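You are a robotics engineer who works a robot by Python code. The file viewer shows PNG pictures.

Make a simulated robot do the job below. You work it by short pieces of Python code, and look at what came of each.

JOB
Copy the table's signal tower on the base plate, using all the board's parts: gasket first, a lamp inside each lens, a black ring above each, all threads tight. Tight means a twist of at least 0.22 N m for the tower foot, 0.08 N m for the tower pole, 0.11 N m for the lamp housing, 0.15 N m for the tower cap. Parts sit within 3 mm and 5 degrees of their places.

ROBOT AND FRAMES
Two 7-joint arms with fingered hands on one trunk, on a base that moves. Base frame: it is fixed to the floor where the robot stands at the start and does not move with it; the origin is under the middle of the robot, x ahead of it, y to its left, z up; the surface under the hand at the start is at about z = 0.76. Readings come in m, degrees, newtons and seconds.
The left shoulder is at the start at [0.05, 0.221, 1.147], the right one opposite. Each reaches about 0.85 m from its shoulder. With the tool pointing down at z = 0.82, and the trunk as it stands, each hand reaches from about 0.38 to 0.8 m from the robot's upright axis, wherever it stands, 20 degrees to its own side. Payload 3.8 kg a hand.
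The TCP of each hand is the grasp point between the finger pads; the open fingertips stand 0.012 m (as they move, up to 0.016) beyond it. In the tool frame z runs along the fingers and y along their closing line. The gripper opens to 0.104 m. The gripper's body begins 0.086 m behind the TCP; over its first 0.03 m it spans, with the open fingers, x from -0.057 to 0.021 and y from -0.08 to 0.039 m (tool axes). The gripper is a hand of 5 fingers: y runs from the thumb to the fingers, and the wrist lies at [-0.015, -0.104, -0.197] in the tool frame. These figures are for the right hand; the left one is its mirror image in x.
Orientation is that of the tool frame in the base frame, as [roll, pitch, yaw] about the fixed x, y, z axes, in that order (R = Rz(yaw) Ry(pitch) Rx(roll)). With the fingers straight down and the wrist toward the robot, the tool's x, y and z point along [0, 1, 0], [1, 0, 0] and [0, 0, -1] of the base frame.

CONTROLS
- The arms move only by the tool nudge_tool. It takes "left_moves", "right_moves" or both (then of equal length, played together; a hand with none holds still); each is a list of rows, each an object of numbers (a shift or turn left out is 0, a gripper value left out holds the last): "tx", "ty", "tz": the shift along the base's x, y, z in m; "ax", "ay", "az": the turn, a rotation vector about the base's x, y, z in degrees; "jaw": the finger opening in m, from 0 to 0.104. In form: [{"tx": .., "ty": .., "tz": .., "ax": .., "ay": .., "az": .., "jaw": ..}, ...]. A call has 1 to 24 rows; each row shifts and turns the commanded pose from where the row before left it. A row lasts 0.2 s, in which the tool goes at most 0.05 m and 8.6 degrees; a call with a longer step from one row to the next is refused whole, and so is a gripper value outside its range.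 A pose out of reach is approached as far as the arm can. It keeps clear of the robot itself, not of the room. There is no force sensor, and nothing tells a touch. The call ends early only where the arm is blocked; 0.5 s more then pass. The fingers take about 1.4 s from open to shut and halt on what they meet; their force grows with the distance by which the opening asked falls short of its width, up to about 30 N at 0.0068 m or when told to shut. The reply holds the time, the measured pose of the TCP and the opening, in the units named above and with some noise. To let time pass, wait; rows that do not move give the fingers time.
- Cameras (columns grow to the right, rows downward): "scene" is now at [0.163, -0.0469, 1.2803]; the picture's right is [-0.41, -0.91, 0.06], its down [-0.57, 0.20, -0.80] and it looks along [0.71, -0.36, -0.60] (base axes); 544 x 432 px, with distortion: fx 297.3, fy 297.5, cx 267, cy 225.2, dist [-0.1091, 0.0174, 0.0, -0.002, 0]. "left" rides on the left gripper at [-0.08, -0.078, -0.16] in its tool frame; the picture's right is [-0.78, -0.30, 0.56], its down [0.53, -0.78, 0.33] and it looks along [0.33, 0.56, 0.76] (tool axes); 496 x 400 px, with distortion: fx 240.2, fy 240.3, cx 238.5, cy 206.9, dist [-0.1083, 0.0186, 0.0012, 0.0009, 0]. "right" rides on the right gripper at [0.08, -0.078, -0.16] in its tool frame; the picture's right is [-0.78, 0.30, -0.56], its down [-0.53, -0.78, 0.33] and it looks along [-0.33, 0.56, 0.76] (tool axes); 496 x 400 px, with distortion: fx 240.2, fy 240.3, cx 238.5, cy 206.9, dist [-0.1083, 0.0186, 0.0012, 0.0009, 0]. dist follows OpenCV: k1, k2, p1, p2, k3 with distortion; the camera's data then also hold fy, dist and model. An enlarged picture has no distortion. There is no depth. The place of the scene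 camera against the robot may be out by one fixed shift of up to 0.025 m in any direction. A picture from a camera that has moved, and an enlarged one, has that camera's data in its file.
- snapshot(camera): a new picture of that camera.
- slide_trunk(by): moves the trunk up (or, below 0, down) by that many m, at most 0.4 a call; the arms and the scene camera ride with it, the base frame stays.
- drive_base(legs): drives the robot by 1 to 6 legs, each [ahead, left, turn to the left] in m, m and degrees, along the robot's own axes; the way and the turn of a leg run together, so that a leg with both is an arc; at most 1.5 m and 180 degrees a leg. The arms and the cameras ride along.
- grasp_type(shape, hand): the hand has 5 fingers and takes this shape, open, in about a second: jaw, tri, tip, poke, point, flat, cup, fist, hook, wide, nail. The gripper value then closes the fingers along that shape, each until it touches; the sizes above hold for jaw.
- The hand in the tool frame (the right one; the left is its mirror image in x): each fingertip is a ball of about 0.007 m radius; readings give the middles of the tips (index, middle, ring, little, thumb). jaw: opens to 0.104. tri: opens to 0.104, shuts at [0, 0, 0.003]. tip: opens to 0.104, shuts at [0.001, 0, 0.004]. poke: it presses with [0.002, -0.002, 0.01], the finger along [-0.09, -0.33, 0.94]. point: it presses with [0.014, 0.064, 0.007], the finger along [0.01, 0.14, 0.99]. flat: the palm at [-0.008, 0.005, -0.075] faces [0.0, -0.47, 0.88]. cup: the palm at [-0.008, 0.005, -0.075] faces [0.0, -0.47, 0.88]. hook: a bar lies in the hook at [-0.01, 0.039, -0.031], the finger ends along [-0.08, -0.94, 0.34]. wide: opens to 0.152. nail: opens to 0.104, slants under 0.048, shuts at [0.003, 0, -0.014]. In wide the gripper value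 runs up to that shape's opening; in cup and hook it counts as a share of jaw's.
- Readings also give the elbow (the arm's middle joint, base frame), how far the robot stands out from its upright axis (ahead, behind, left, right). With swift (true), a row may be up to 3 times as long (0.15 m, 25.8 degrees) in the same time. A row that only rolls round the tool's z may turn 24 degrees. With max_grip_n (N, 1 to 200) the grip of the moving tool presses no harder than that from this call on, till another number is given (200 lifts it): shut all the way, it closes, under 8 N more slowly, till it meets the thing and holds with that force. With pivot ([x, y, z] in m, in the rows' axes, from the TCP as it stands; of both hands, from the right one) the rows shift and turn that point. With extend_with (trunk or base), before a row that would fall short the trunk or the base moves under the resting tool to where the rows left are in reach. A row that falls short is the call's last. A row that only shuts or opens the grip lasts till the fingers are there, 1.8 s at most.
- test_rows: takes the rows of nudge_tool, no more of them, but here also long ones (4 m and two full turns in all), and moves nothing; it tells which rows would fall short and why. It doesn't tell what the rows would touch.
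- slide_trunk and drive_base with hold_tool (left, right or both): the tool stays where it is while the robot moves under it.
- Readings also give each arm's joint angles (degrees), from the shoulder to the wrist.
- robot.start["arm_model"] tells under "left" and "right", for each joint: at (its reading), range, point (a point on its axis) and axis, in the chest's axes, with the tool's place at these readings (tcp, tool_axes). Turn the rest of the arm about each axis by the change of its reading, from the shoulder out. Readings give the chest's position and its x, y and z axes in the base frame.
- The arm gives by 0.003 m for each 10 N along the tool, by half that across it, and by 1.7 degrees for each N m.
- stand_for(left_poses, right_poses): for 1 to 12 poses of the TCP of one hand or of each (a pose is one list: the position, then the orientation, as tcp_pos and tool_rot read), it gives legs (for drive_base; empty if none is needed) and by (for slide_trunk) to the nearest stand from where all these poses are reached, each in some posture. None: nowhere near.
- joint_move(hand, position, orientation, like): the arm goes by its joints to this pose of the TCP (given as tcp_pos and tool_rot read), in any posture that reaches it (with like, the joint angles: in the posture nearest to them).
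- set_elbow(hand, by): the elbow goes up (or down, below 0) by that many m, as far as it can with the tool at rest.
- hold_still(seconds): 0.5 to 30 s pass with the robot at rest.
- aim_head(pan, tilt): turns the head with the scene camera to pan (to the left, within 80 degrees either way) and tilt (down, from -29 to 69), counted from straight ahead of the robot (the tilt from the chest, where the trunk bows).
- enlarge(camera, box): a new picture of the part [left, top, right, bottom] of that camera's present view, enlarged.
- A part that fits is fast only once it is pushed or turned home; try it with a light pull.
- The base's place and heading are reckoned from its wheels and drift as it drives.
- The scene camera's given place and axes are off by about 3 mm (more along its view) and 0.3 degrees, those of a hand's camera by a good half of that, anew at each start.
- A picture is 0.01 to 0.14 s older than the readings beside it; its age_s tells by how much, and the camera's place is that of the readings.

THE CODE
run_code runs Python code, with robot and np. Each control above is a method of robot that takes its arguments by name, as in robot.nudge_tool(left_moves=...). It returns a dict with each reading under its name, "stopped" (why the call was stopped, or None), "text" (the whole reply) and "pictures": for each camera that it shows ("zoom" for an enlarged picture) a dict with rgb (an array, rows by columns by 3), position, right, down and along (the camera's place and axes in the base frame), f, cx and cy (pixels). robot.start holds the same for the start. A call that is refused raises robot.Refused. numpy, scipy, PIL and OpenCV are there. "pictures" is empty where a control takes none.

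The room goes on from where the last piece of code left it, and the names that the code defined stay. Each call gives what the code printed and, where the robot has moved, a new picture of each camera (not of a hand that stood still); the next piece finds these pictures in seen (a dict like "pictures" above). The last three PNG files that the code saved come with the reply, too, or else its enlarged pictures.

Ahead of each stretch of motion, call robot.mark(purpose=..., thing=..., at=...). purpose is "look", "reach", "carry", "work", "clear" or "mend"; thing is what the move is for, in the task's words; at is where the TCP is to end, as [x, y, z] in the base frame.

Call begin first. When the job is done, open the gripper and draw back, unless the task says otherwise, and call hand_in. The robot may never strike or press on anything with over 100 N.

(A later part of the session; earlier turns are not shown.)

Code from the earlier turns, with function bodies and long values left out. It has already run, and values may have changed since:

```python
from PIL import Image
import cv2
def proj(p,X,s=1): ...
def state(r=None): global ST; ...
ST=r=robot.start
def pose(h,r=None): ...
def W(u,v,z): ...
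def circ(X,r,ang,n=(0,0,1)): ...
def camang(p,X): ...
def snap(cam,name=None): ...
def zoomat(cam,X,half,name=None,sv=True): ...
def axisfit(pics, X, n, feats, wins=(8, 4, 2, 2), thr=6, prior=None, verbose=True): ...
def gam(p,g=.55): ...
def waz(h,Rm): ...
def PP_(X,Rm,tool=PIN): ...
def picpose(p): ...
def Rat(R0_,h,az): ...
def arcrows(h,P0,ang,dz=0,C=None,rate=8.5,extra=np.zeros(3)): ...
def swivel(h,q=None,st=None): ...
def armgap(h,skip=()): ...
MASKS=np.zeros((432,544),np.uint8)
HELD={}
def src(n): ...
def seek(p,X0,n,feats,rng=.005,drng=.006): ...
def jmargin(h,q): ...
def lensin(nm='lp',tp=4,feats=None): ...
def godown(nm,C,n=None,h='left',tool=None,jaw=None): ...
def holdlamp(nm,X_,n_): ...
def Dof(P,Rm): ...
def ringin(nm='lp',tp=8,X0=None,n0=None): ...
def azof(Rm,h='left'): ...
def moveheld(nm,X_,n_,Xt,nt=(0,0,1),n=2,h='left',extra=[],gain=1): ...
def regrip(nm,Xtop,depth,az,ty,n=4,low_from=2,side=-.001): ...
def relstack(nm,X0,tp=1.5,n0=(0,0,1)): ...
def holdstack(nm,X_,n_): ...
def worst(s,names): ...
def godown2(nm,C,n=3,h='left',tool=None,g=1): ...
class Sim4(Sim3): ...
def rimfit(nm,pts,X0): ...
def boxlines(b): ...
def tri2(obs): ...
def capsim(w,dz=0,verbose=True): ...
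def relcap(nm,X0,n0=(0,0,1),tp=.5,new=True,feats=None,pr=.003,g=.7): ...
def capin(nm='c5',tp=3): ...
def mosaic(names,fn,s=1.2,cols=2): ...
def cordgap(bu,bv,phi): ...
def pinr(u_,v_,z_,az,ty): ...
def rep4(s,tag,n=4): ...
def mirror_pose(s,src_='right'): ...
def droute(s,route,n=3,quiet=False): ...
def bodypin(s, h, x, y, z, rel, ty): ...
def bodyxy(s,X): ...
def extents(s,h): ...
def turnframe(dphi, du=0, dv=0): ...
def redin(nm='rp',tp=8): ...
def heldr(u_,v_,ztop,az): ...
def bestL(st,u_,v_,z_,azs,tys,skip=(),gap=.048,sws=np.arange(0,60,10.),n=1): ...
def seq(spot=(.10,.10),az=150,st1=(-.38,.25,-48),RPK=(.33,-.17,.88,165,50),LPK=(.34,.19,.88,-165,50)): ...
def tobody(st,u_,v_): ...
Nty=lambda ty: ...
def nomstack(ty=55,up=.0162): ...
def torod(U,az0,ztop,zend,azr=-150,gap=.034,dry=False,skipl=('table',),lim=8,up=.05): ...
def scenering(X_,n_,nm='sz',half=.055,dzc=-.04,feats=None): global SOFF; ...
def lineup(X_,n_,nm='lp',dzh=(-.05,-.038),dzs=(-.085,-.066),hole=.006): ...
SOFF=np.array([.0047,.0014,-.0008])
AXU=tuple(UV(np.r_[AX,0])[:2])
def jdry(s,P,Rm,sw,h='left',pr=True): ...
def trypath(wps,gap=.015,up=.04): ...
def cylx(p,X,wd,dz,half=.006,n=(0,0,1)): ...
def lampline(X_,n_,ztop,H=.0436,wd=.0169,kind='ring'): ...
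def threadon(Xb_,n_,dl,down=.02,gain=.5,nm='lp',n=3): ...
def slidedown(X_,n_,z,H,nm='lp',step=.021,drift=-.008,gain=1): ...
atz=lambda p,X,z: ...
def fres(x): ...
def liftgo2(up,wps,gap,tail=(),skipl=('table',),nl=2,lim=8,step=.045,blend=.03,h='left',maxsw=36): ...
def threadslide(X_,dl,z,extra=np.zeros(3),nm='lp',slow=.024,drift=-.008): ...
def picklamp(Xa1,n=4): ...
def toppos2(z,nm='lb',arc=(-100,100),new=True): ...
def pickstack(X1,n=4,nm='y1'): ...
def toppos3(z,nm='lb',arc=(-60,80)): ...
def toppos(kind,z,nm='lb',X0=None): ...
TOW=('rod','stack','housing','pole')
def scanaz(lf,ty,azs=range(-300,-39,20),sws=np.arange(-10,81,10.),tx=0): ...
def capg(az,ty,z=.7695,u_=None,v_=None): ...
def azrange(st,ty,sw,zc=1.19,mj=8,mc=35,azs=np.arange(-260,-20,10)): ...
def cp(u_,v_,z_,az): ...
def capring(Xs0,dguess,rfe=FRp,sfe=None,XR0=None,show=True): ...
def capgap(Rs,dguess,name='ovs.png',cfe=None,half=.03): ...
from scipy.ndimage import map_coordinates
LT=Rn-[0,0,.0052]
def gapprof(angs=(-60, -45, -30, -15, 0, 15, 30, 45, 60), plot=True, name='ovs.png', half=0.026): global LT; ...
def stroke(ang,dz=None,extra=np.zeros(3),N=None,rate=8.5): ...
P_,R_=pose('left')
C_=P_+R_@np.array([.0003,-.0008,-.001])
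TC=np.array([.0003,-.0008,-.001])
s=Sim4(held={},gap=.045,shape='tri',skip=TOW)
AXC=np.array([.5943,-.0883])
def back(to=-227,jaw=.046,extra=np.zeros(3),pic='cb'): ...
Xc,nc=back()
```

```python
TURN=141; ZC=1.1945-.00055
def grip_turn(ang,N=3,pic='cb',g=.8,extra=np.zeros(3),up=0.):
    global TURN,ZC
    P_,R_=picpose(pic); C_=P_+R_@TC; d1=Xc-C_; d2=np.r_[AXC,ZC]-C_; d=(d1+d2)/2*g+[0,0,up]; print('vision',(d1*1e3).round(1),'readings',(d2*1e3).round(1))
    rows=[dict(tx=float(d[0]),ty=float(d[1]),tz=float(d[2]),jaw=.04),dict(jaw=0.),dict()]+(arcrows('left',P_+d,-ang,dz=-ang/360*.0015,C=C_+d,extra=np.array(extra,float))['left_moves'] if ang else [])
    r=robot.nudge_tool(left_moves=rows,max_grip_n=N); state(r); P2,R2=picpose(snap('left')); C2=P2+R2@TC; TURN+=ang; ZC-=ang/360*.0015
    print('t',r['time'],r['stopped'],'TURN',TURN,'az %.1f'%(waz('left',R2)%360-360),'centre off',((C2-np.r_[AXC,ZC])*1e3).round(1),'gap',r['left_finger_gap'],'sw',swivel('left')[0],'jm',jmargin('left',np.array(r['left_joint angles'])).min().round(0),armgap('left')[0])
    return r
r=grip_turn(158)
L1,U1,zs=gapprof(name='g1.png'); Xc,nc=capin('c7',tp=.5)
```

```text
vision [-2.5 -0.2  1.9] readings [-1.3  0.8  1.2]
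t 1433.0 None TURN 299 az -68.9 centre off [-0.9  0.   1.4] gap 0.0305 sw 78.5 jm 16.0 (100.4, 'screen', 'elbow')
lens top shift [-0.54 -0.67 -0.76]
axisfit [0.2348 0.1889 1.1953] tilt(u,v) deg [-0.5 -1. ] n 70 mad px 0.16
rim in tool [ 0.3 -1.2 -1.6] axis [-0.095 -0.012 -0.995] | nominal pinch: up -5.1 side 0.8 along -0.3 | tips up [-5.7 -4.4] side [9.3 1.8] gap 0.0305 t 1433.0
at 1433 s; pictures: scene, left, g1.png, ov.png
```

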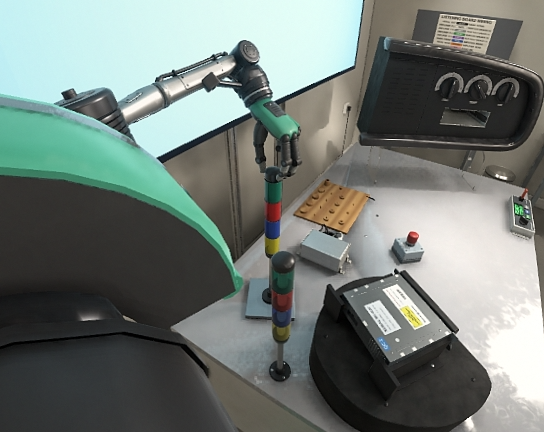

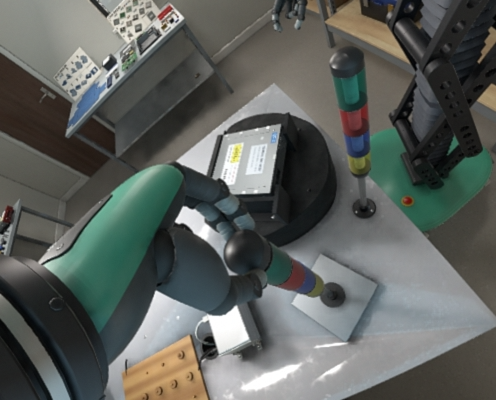

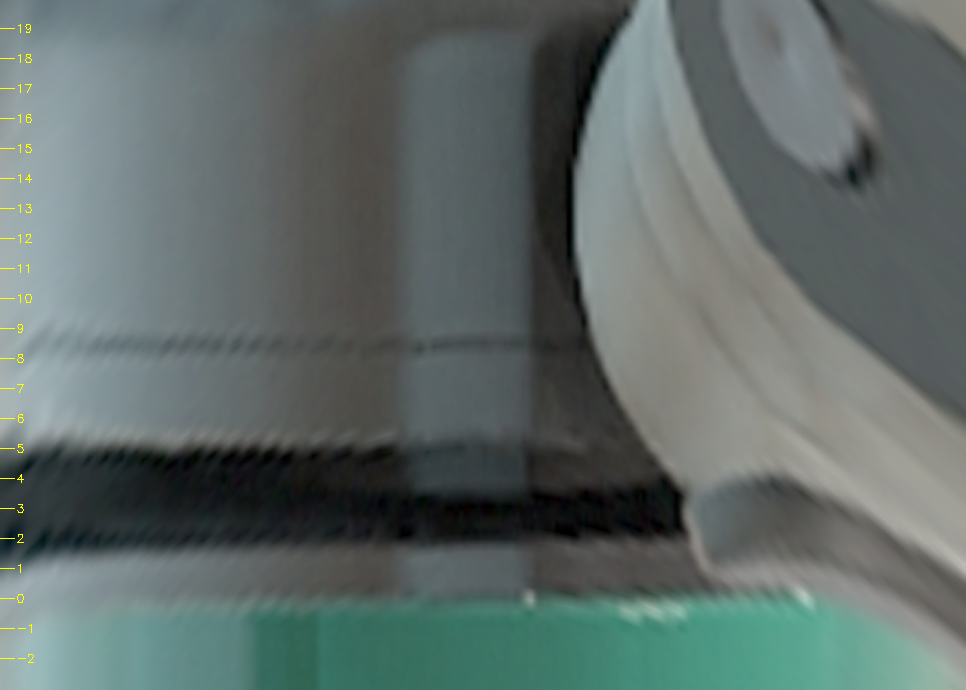

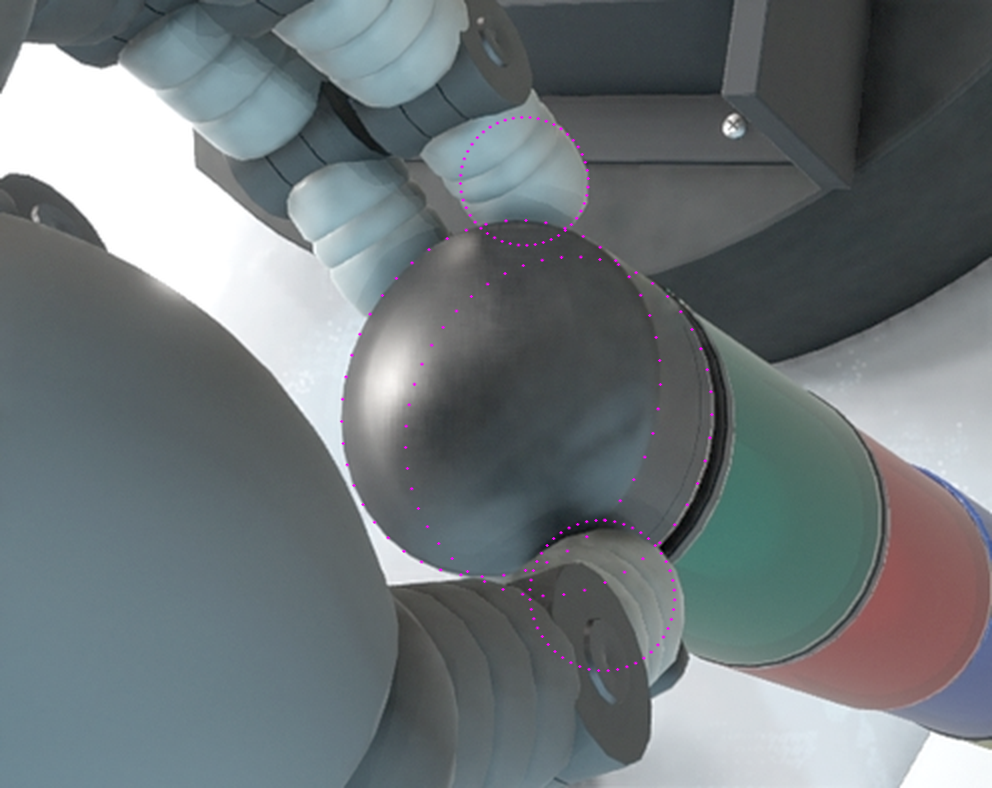

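```python
Xc,nc=back(extra=[.0005,0,-.0005]); L1,U1,zs=gapprof(name='g0.png')
r=grip_turn(158,g=.3); L1,U1,zs=gapprof(name='g0.png')
Xc,nc=back(); L1,U1,zs=gapprof(name='g1.png')
r=grip_turn(158,g=.3)
L1,U1,zs=gapprof(name='g1.png'); Xc,nc=capin('c7',tp=.5)
```

```text
t 1438.5 None az -226.9 centre moved [-0.  -0.6  1.7] at [ 0.5933 -0.0888  1.1964] gap 0.0452 sw 111.2 jm 30.0 (89.3, 'screen', 'elbow')
axisfit [0.2351 0.1899 1.1958] tilt(u,v) deg [-0.1 -0.8] n 62 mad px 0.29
rim in tool [ 0.2 -0.8 -0.5] axis [-0.082  0.015 -0.997] | nominal pinch: up -3.9 side 0.5 along -0.7 | tips up [-3.7 -3.9] side [9.3 0.5] gap 0.0452 t 1438.5
lens top shift [0.58 0.11 0.98]
vision [ 0.1 -0.2 -0.5] readings [ 1.   0.5 -3.1]
t 1444.7 None TURN 457 az -69.3 centre off [-2.1 -0.1  1.9] gap 0.0299 sw 78.1 jm 16.0 (100.2, 'screen', 'elbow')
lens top shift [-0.52 -0.24 -0.57]
t 1450.6 None az -226.4 centre moved [2.9 0.2 0.2] at [ 0.5951 -0.0882  1.1947] gap 0.0441 sw 120.1 jm 30.0 (105.6, 'screen', 'elbow')
axisfit [0.2353 0.1885 1.1937] tilt(u,v) deg [-0.1 -0.8] n 60 mad px 0.23
rim in tool [ 1.1 -1.3 -0. ] axis [-0.082  0.018 -0.996] | nominal pinch: up -3.4 side 1.4 along -0.2 | tips up [-2.9 -3.9] side [9.7 1.5] gap 0.0441 t 1450.6
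lens top shift [0.59 0.19 0.93]
vision [-0.8  0.3 -1.1] readings [-0.8 -0.1 -2.1]
t 1456.4 None TURN 615 az -68.6 centre off [-1.8 -0.5  2.2] gap 0.0287 sw 77.3 jm 15.0 (101.9, 'screen', 'elbow')
lens top shift [ 0.62 -0.27  1.46]
axisfit [0.2351 0.1893 1.1929] tilt(u,v) deg [-0.7 -1.1] n 70 mad px 0.22
rim in tool [ 1.1 -1.7  0.2] axis [-0.098 -0.013 -0.995] | nominal pinch: up -3.2 side 1.4 along 0.2 | tips up [-3.4 -1.6] side [10.4  2.6] gap 0.0287 t 1456.4
at 1456 s; pictures: scene, g0.png, g1.png, ov.png
```

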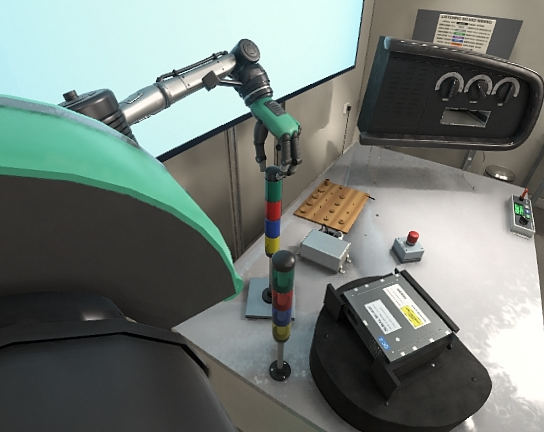

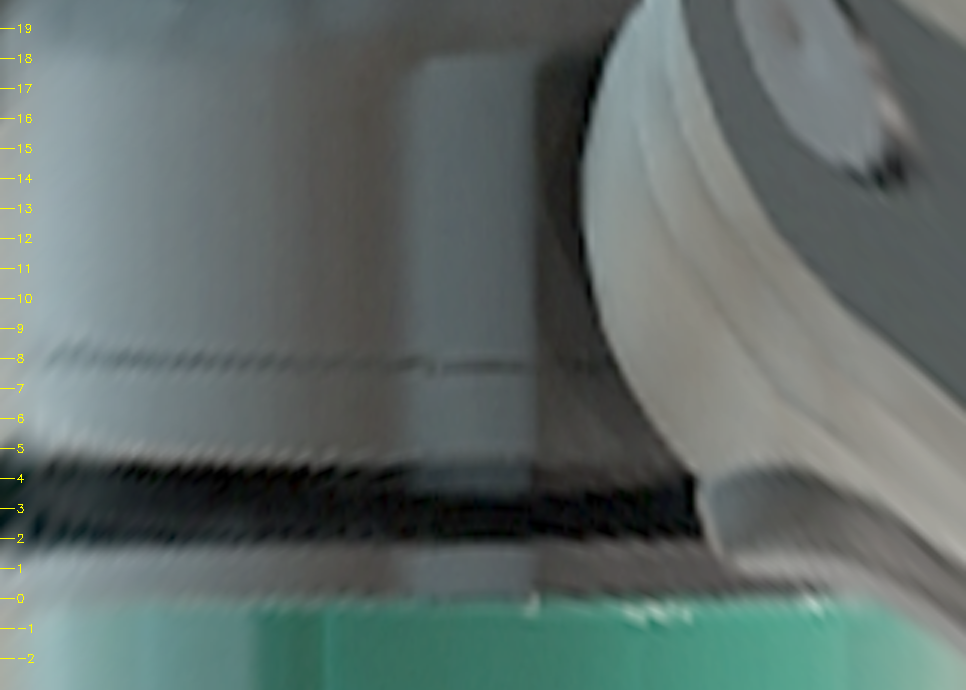

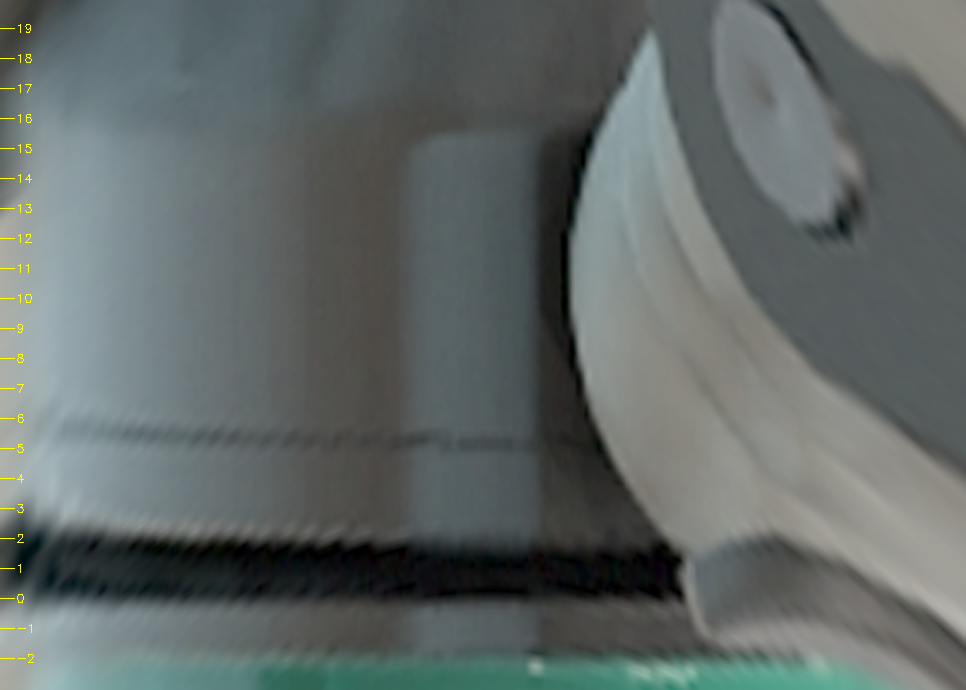

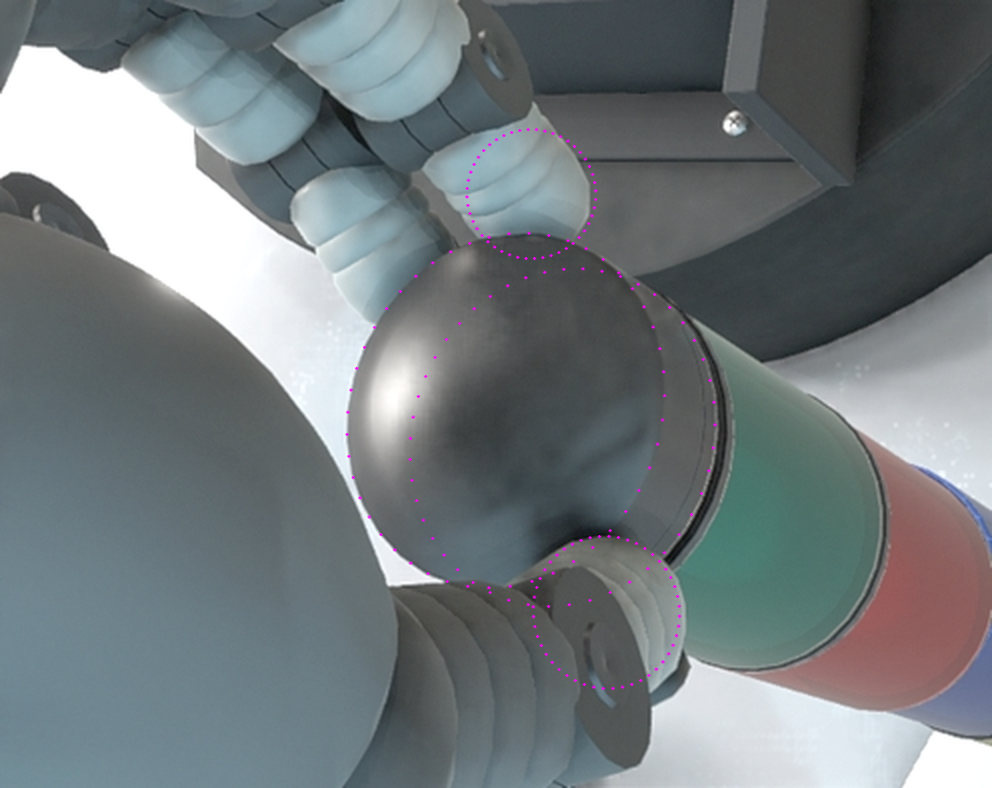

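```python
def gapprof(name='ovs.png',half=.026):
    zoomat('scene',LT+[0,0,.008],half,'sz',sv=False); ps=gam('sz',.6); pg=dict(ps); g=ps['rgb'].astype(float); g=np.clip((g[...,1]-g[...,0])*3,0,255).astype(np.uint8); pg['rgb']=np.dstack([g]*3)
    L,_=axisfit([pg],seek(pg,LT,(0,0,1),[(0,.0183,(-85,85))],.002,.0001),(0,0,1),[(0,.0183,(-70,70))],wins=(3,2.5,2),thr=6,prior=([.0003,.002,.002],.1),verbose=False)
    zs=np.arange(-.003,.02,.00005); an=camang(ps,L)+np.radians(np.arange(-80,81,.5)); U=[]
    for z in zs:
        q=proj(ps,circ(L+[0,0,z],.01825,an)); U.append(np.stack([map_coordinates(ps['rgb'][...,k].astype(float),[q[:,1],q[:,0]],order=1) for k in range(3)],-1))
    U=np.array(U)[::-1].astype(np.uint8); im=cv2.resize(U,None,fx=3,fy=1.5,interpolation=cv2.INTER_CUBIC).copy()
    for k in range(-2,20):
        y=int((zs[-1]-k*.001)/.00005*1.5); cv2.line(im,(0,y),(14,y),(255,255,0),1); cv2.putText(im,str(k),(16,y+4),0,.4,(255,255,0),1)
    Image.fromarray(im).save(name); print('lens top shift',((L-LT)*1e3).round(2)); return L,U,zs
L1,U1,zs=gapprof(name='g0.png')
Xc,nc=back(extra=[0,0,-.002]); L1,U1,zs=gapprof(name='g0.png')
r=grip_turn(158,g=.5,extra=[.001,0,-.0005])
L1,U1,zs=gapprof(name='g1.png'); Xc,nc=capin('c7',tp=.5)
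```

```text
lens top shift [-0.37 -0.27  0.04]
t 1462.1 None az -226.3 centre moved [ 0.6 -0.6 -1.7] at [ 0.593  -0.0894  1.1925] gap 0.0446 sw 128.5 jm 23.0 (125.4, 'screen', 'elbow')
axisfit [0.234  0.188  1.1915] tilt(u,v) deg [-1.7  0.3] n 65 mad px 0.22
rim in tool [ 2.4  0.9 -0.2] axis [-0.066 -0.015 -0.998] | nominal pinch: up -3.5 side 2.6 along -2.4 | tips up [-4.2 -2.2] side [12.2  2.7] gap 0.0446 t 1462.1
lens top shift [-0.56  0.31 -0.39]
vision [ 0.3  2.6 -1. ] readings [ 1.3  1.1 -0.5]
t 1468.5 None TURN 773 az -69.3 centre off [-1.5  1.3 -0.5] gap 0.0291 sw 77.6 jm 16.0 (100.6, 'screen', 'elbow')
lens top shift [-0.25 -0.51 -0.2 ]
axisfit [0.2351 0.188  1.1924] tilt(u,v) deg [-0.7 -1.1] n 67 mad px 0.16
rim in tool [ 1.7 -1.3 -2.7] axis [-0.096 -0.013 -0.995] | nominal pinch: up -6.0 side 2.2 along -0.2 | tips up [-6.  -5.3] side [11.1  2. ] gap 0.0291 t 1468.5
at 1468 s; pictures: scene, left, g0.png, g1.png, ov.png
```

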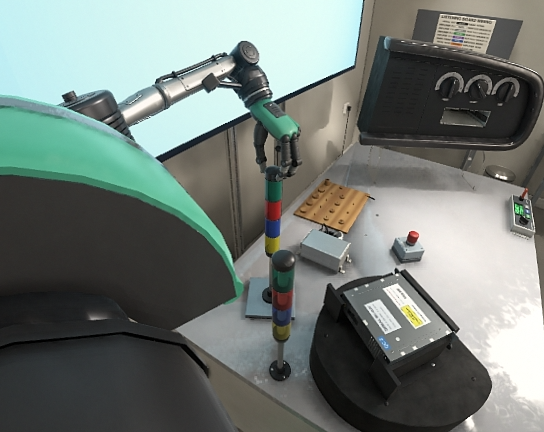

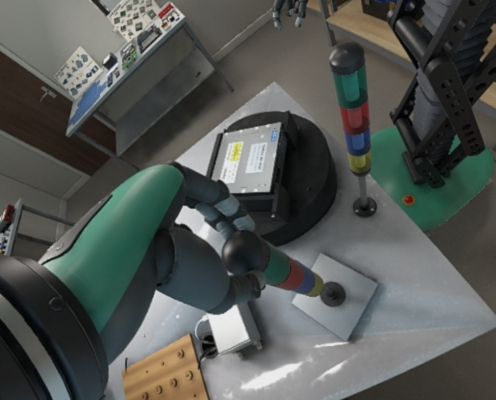

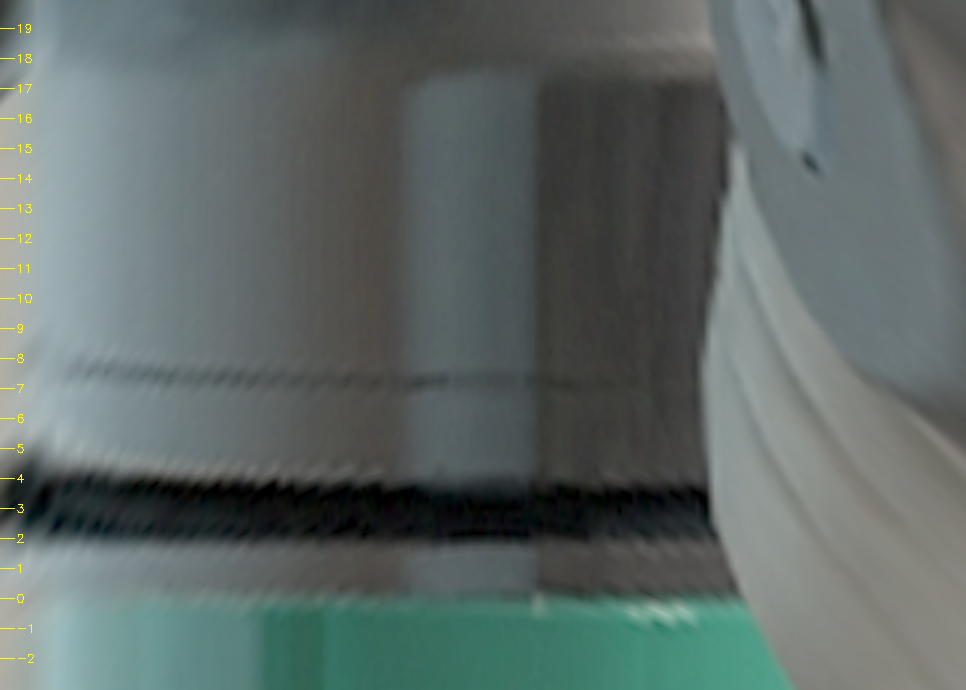

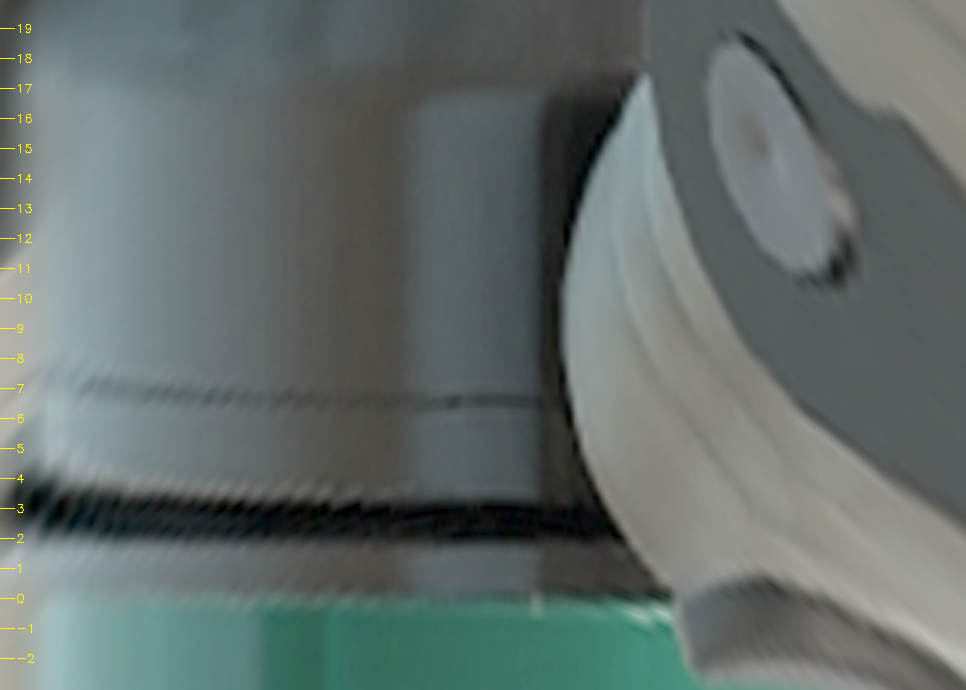

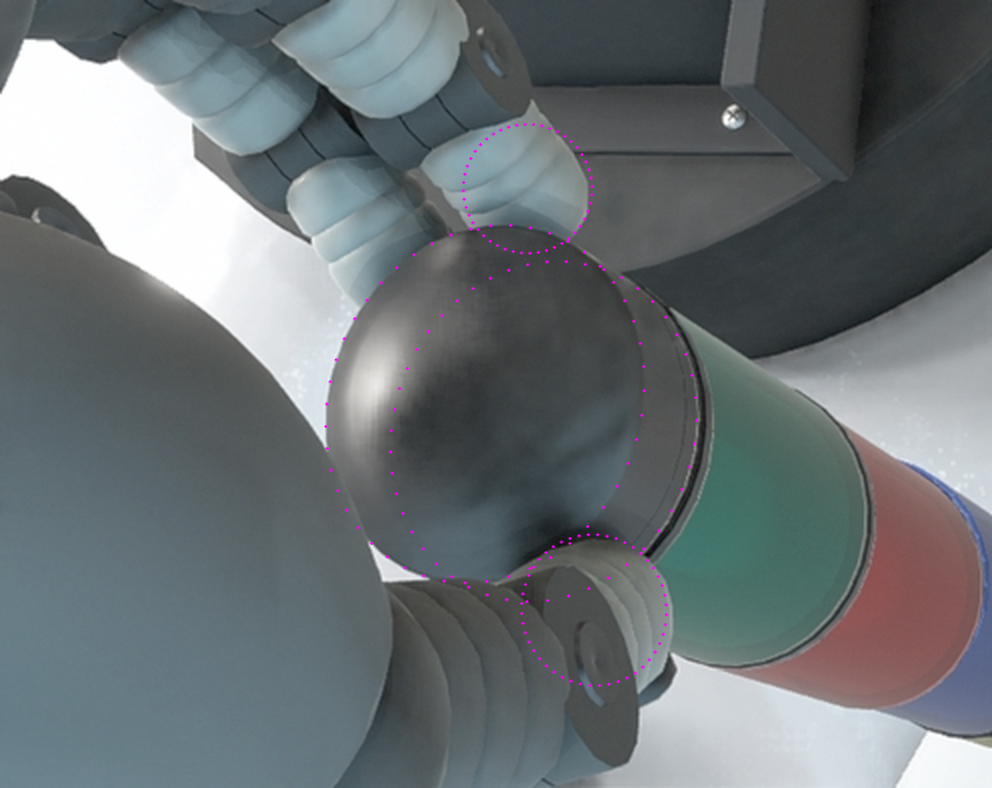

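```python
Xc,nc=back(to=-224,extra=[.0005,0,0]); print(ST['left_joint angles']); L1,U1,zs=gapprof(name='g0.png')
r=grip_turn(155,g=.5,extra=[.001,-.0005,0])
L1,U1,zs=gapprof(name='g1.png'); Xc,nc=capin('c7',tp=.5)
```

```text
t 1474.1 None az -223.5 centre moved [ 1.9 -1.7 -1.4] at [ 0.5947 -0.0886  1.1894] gap 0.0451 sw 137.6 jm 16.0 (148.6, 'screen', 'elbow')
axisfit [0.2349 0.1891 1.1925] tilt(u,v) deg [ 0.1 -0.6] n 58 mad px 0.33
rim in tool [ 1.  -1.6 -4.1] axis [-0.086  0.014 -0.996] | nominal pinch: up -7.5 side 1.7 along 0.1 | tips up [-6.7 -7.6] side [10.2  2.1] gap 0.0451 t 1474.1
[-8.5, 131.4, -15.6, 114.1, 79.7, -60.4, 119.1]
lens top shift [-0.64  0.27 -0.36]
vision [-1.2  0.5  3.1] readings [-0.4  0.3  1.9]
t 1480.2 None TURN 928 az -68.3 centre off [ 0.1  1.5 -0.3] gap 0.0275 sw 76.4 jm 15.0 (102.9, 'screen', 'elbow')
lens top shift [-0.34  0.05  0.22]
axisfit [0.2356 0.1867 1.1918] tilt(u,v) deg [-0.  -1.4] n 69 mad px 0.17
rim in tool [ 0.9 -1.6 -2.5] axis [-0.094 -0.02  -0.995] | nominal pinch: up -5.9 side 1.4 along 0.1 | tips up [-6.9 -5.6] side [10.4  0. ] gap 0.0275 t 1480.2
at 1480 s; pictures: scene, g0.png, g1.png, ov.png
```

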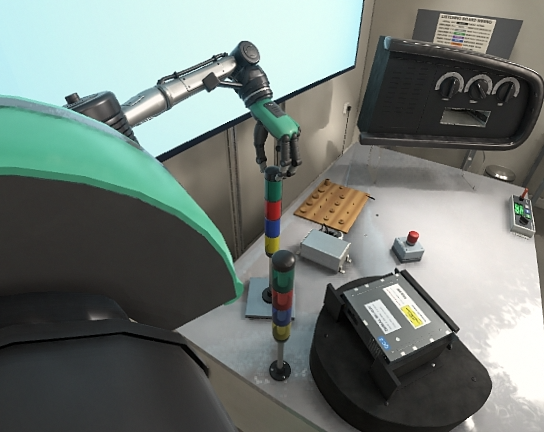

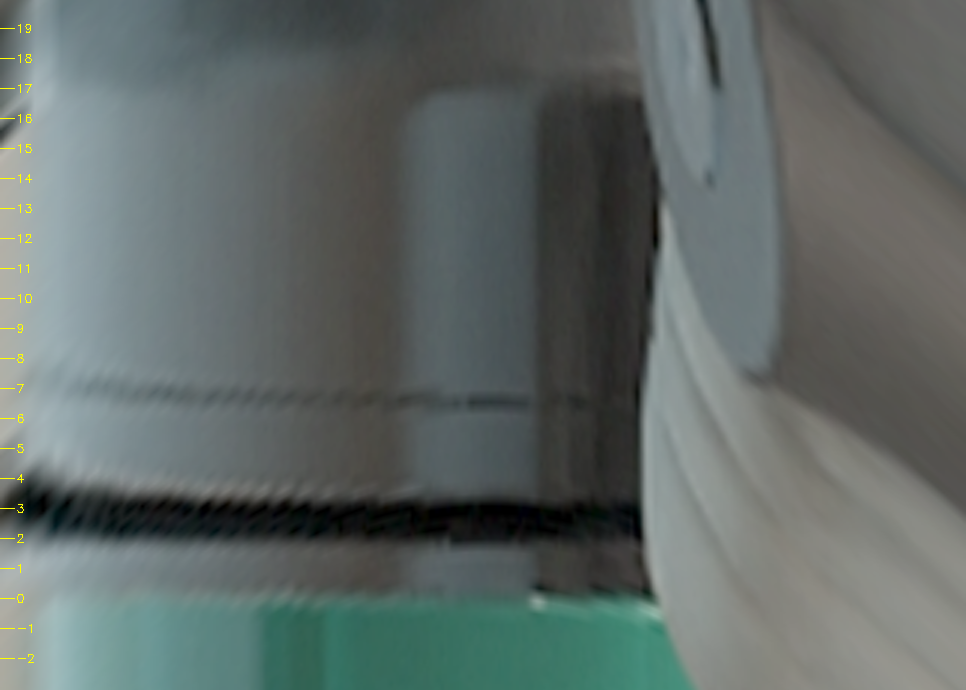

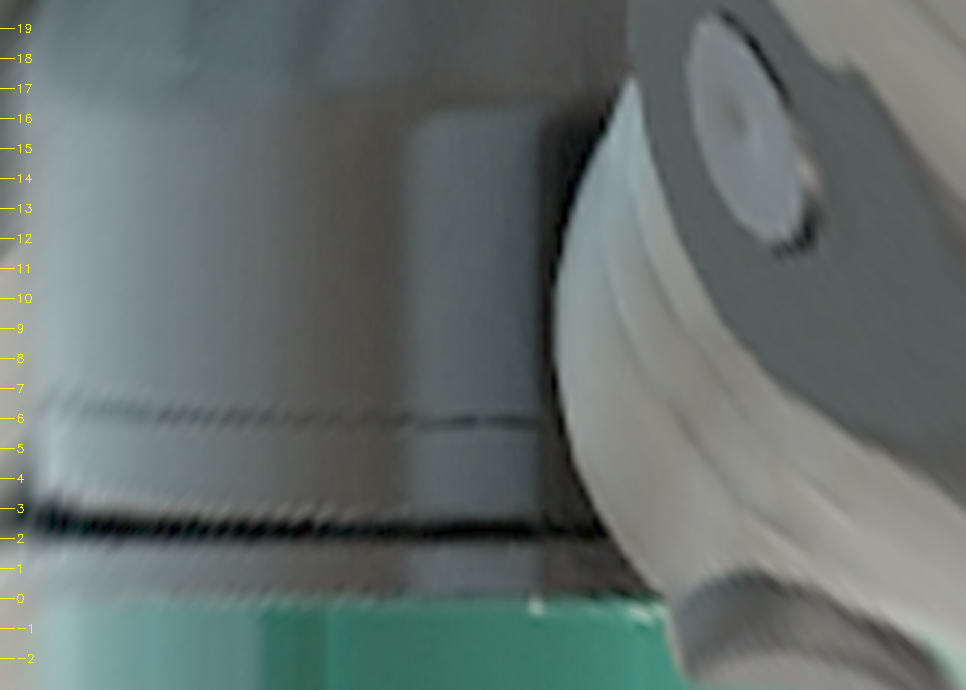

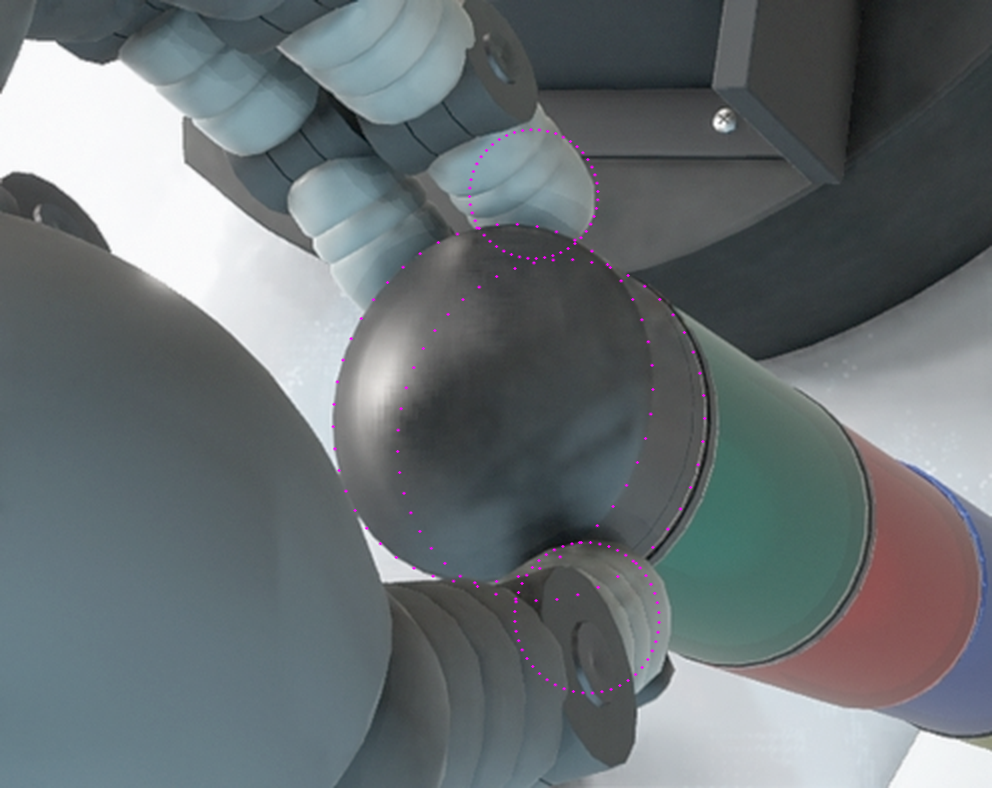

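```python
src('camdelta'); print(MASKS.shape,MASKS.mean()); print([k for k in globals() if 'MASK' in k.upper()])
import linecache,re
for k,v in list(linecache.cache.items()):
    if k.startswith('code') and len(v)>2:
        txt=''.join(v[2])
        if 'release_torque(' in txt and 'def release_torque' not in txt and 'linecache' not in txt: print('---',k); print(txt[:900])
```

```text
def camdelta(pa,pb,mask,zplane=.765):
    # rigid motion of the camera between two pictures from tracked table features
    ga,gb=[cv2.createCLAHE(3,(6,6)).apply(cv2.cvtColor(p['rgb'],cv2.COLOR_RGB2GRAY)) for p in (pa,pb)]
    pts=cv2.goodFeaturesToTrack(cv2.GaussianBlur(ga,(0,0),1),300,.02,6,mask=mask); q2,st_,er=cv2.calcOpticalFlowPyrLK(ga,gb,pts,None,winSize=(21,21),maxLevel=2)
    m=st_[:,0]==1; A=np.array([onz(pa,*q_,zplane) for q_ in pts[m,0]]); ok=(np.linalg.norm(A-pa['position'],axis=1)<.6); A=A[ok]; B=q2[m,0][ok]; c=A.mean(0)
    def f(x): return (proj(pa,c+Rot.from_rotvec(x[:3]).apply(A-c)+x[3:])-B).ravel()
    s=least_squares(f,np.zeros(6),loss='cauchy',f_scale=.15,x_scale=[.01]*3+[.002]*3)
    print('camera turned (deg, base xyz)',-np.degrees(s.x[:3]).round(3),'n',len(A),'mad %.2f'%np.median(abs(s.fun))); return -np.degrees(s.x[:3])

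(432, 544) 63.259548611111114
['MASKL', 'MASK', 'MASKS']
at 1480 s; pictures: none, as the robot has not moved
```

```python
Xc,nc=back(to=-212,extra=[.0003,0,.001]); print(ST['left_joint angles']); L1,U1,zs=gapprof(name='g0.png')
r=grip_turn(142,N=4,g=.5,extra=[.0005,-.001,0])
L1,U1,zs=gapprof(name='g1.png'); Xc,nc=capin('c7',tp=.5)
```

```text
t 1485.6 None az -212.1 centre moved [ 1.2 -0.6  3.9] at [ 0.5955 -0.0874  1.1943] gap 0.0453 sw 137.0 jm 16.0 (138.9, 'screen', 'elbow')
axisfit [0.2341 0.1898 1.1938] tilt(u,v) deg [ 0.6 -0.6] n 59 mad px 0.25
rim in tool [ 0.3 -4.  -0.5] axis [-0.092  0.02  -0.996] | nominal pinch: up -3.9 side 0.7 along 2.5 | tips up [-2.9 -4.2] side [8.9 0.7] gap 0.0453 t 1485.6
[-2.5, 131.3, -21.5, 116.3, 76.5, -52.6, 109.8]
lens top shift [-0.45  0.15 -0.45]
vision [-3.  -1.  -0.5] readings [-1.2 -0.9 -3.6]
t 1490.8 None TURN 1070 az -70.5 centre off [-0.7 -1.5  2.8] gap 0.0298 sw 77.4 jm 16.0 (100.1, 'screen', 'elbow')
lens top shift [-0.09  0.14  0.16]
axisfit [0.2359 0.1891 1.1917] tilt(u,v) deg [-1.4 -0.7] n 72 mad px 0.23
rim in tool [ 0.5 -2.2  0.2] axis [-0.108 -0.006 -0.994] | nominal pinch: up -3.2 side 0.9 along 0.7 | tips up [-3.3 -2.2] side [8.9 2.4] gap 0.0298 t 1490.8
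at 1491 s; pictures: scene, g0.png, g1.png, ov.png
```

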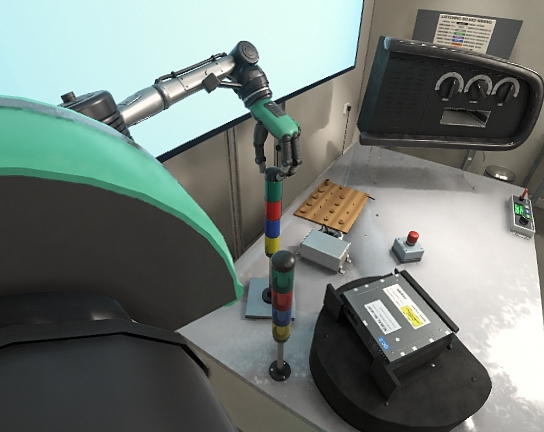

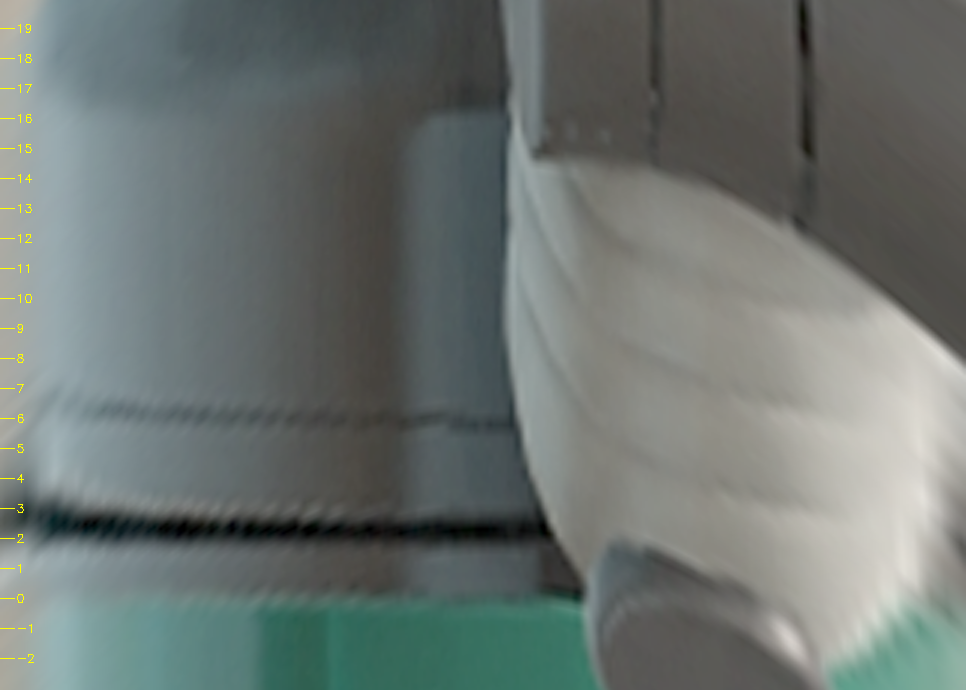

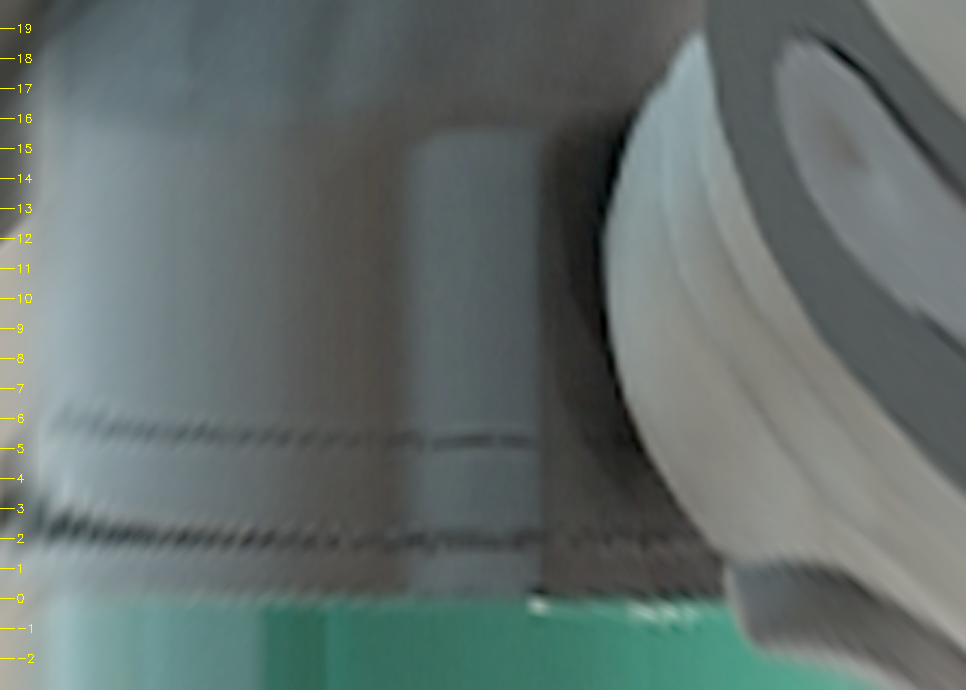

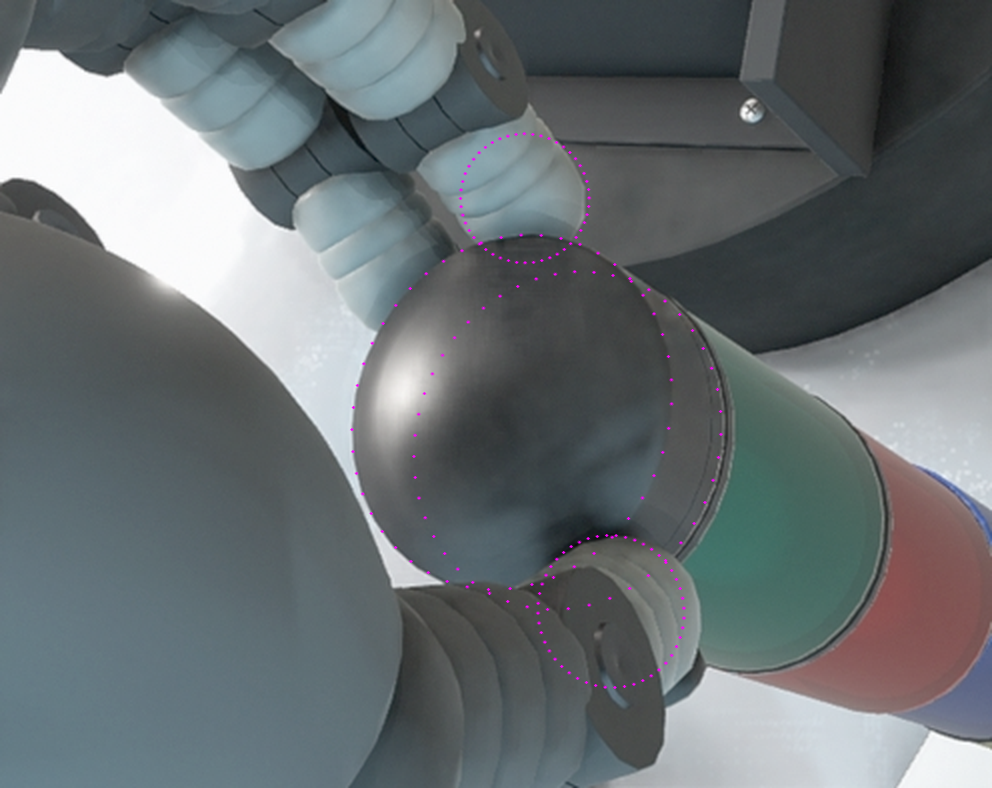

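```python
Xc,nc=back(to=-150,jaw=.044,extra=[.0003,.001,-.003]); print(ST['left_joint angles']); L1,U1,zs=gapprof(name='g0.png')
pl1=zoomat('scene',W(*AXU,.775)+SOFF,.11,'pl1',sv=True)
```

```text
t 1494.6 None az -149.4 centre moved [ 0.5  0.7 -2.8] at [ 0.594  -0.0891  1.1901] gap 0.0429 sw 119.1 jm 29.0 (75.4, 'screen', 'elbow')
axisfit [0.2336 0.1887 1.193 ] tilt(u,v) deg [-0.5  0.9] n 66 mad px 0.14
rim in tool [ 0.4 -3.1 -3.9] axis [-0.107 -0.003 -0.994] | nominal pinch: up -7.3 side 1.2 along 1.6 | tips up [-7.1 -6.5] side [9.  1.8] gap 0.0429 t 1494.6
[27.2, 117.8, -46.3, 107.3, 112.3, -31.3, 5.0]
lens top shift [-0.47  0.15 -0.34]
at 1495 s; pictures: scene, left, ov.png, g0.png, pl1.png
```

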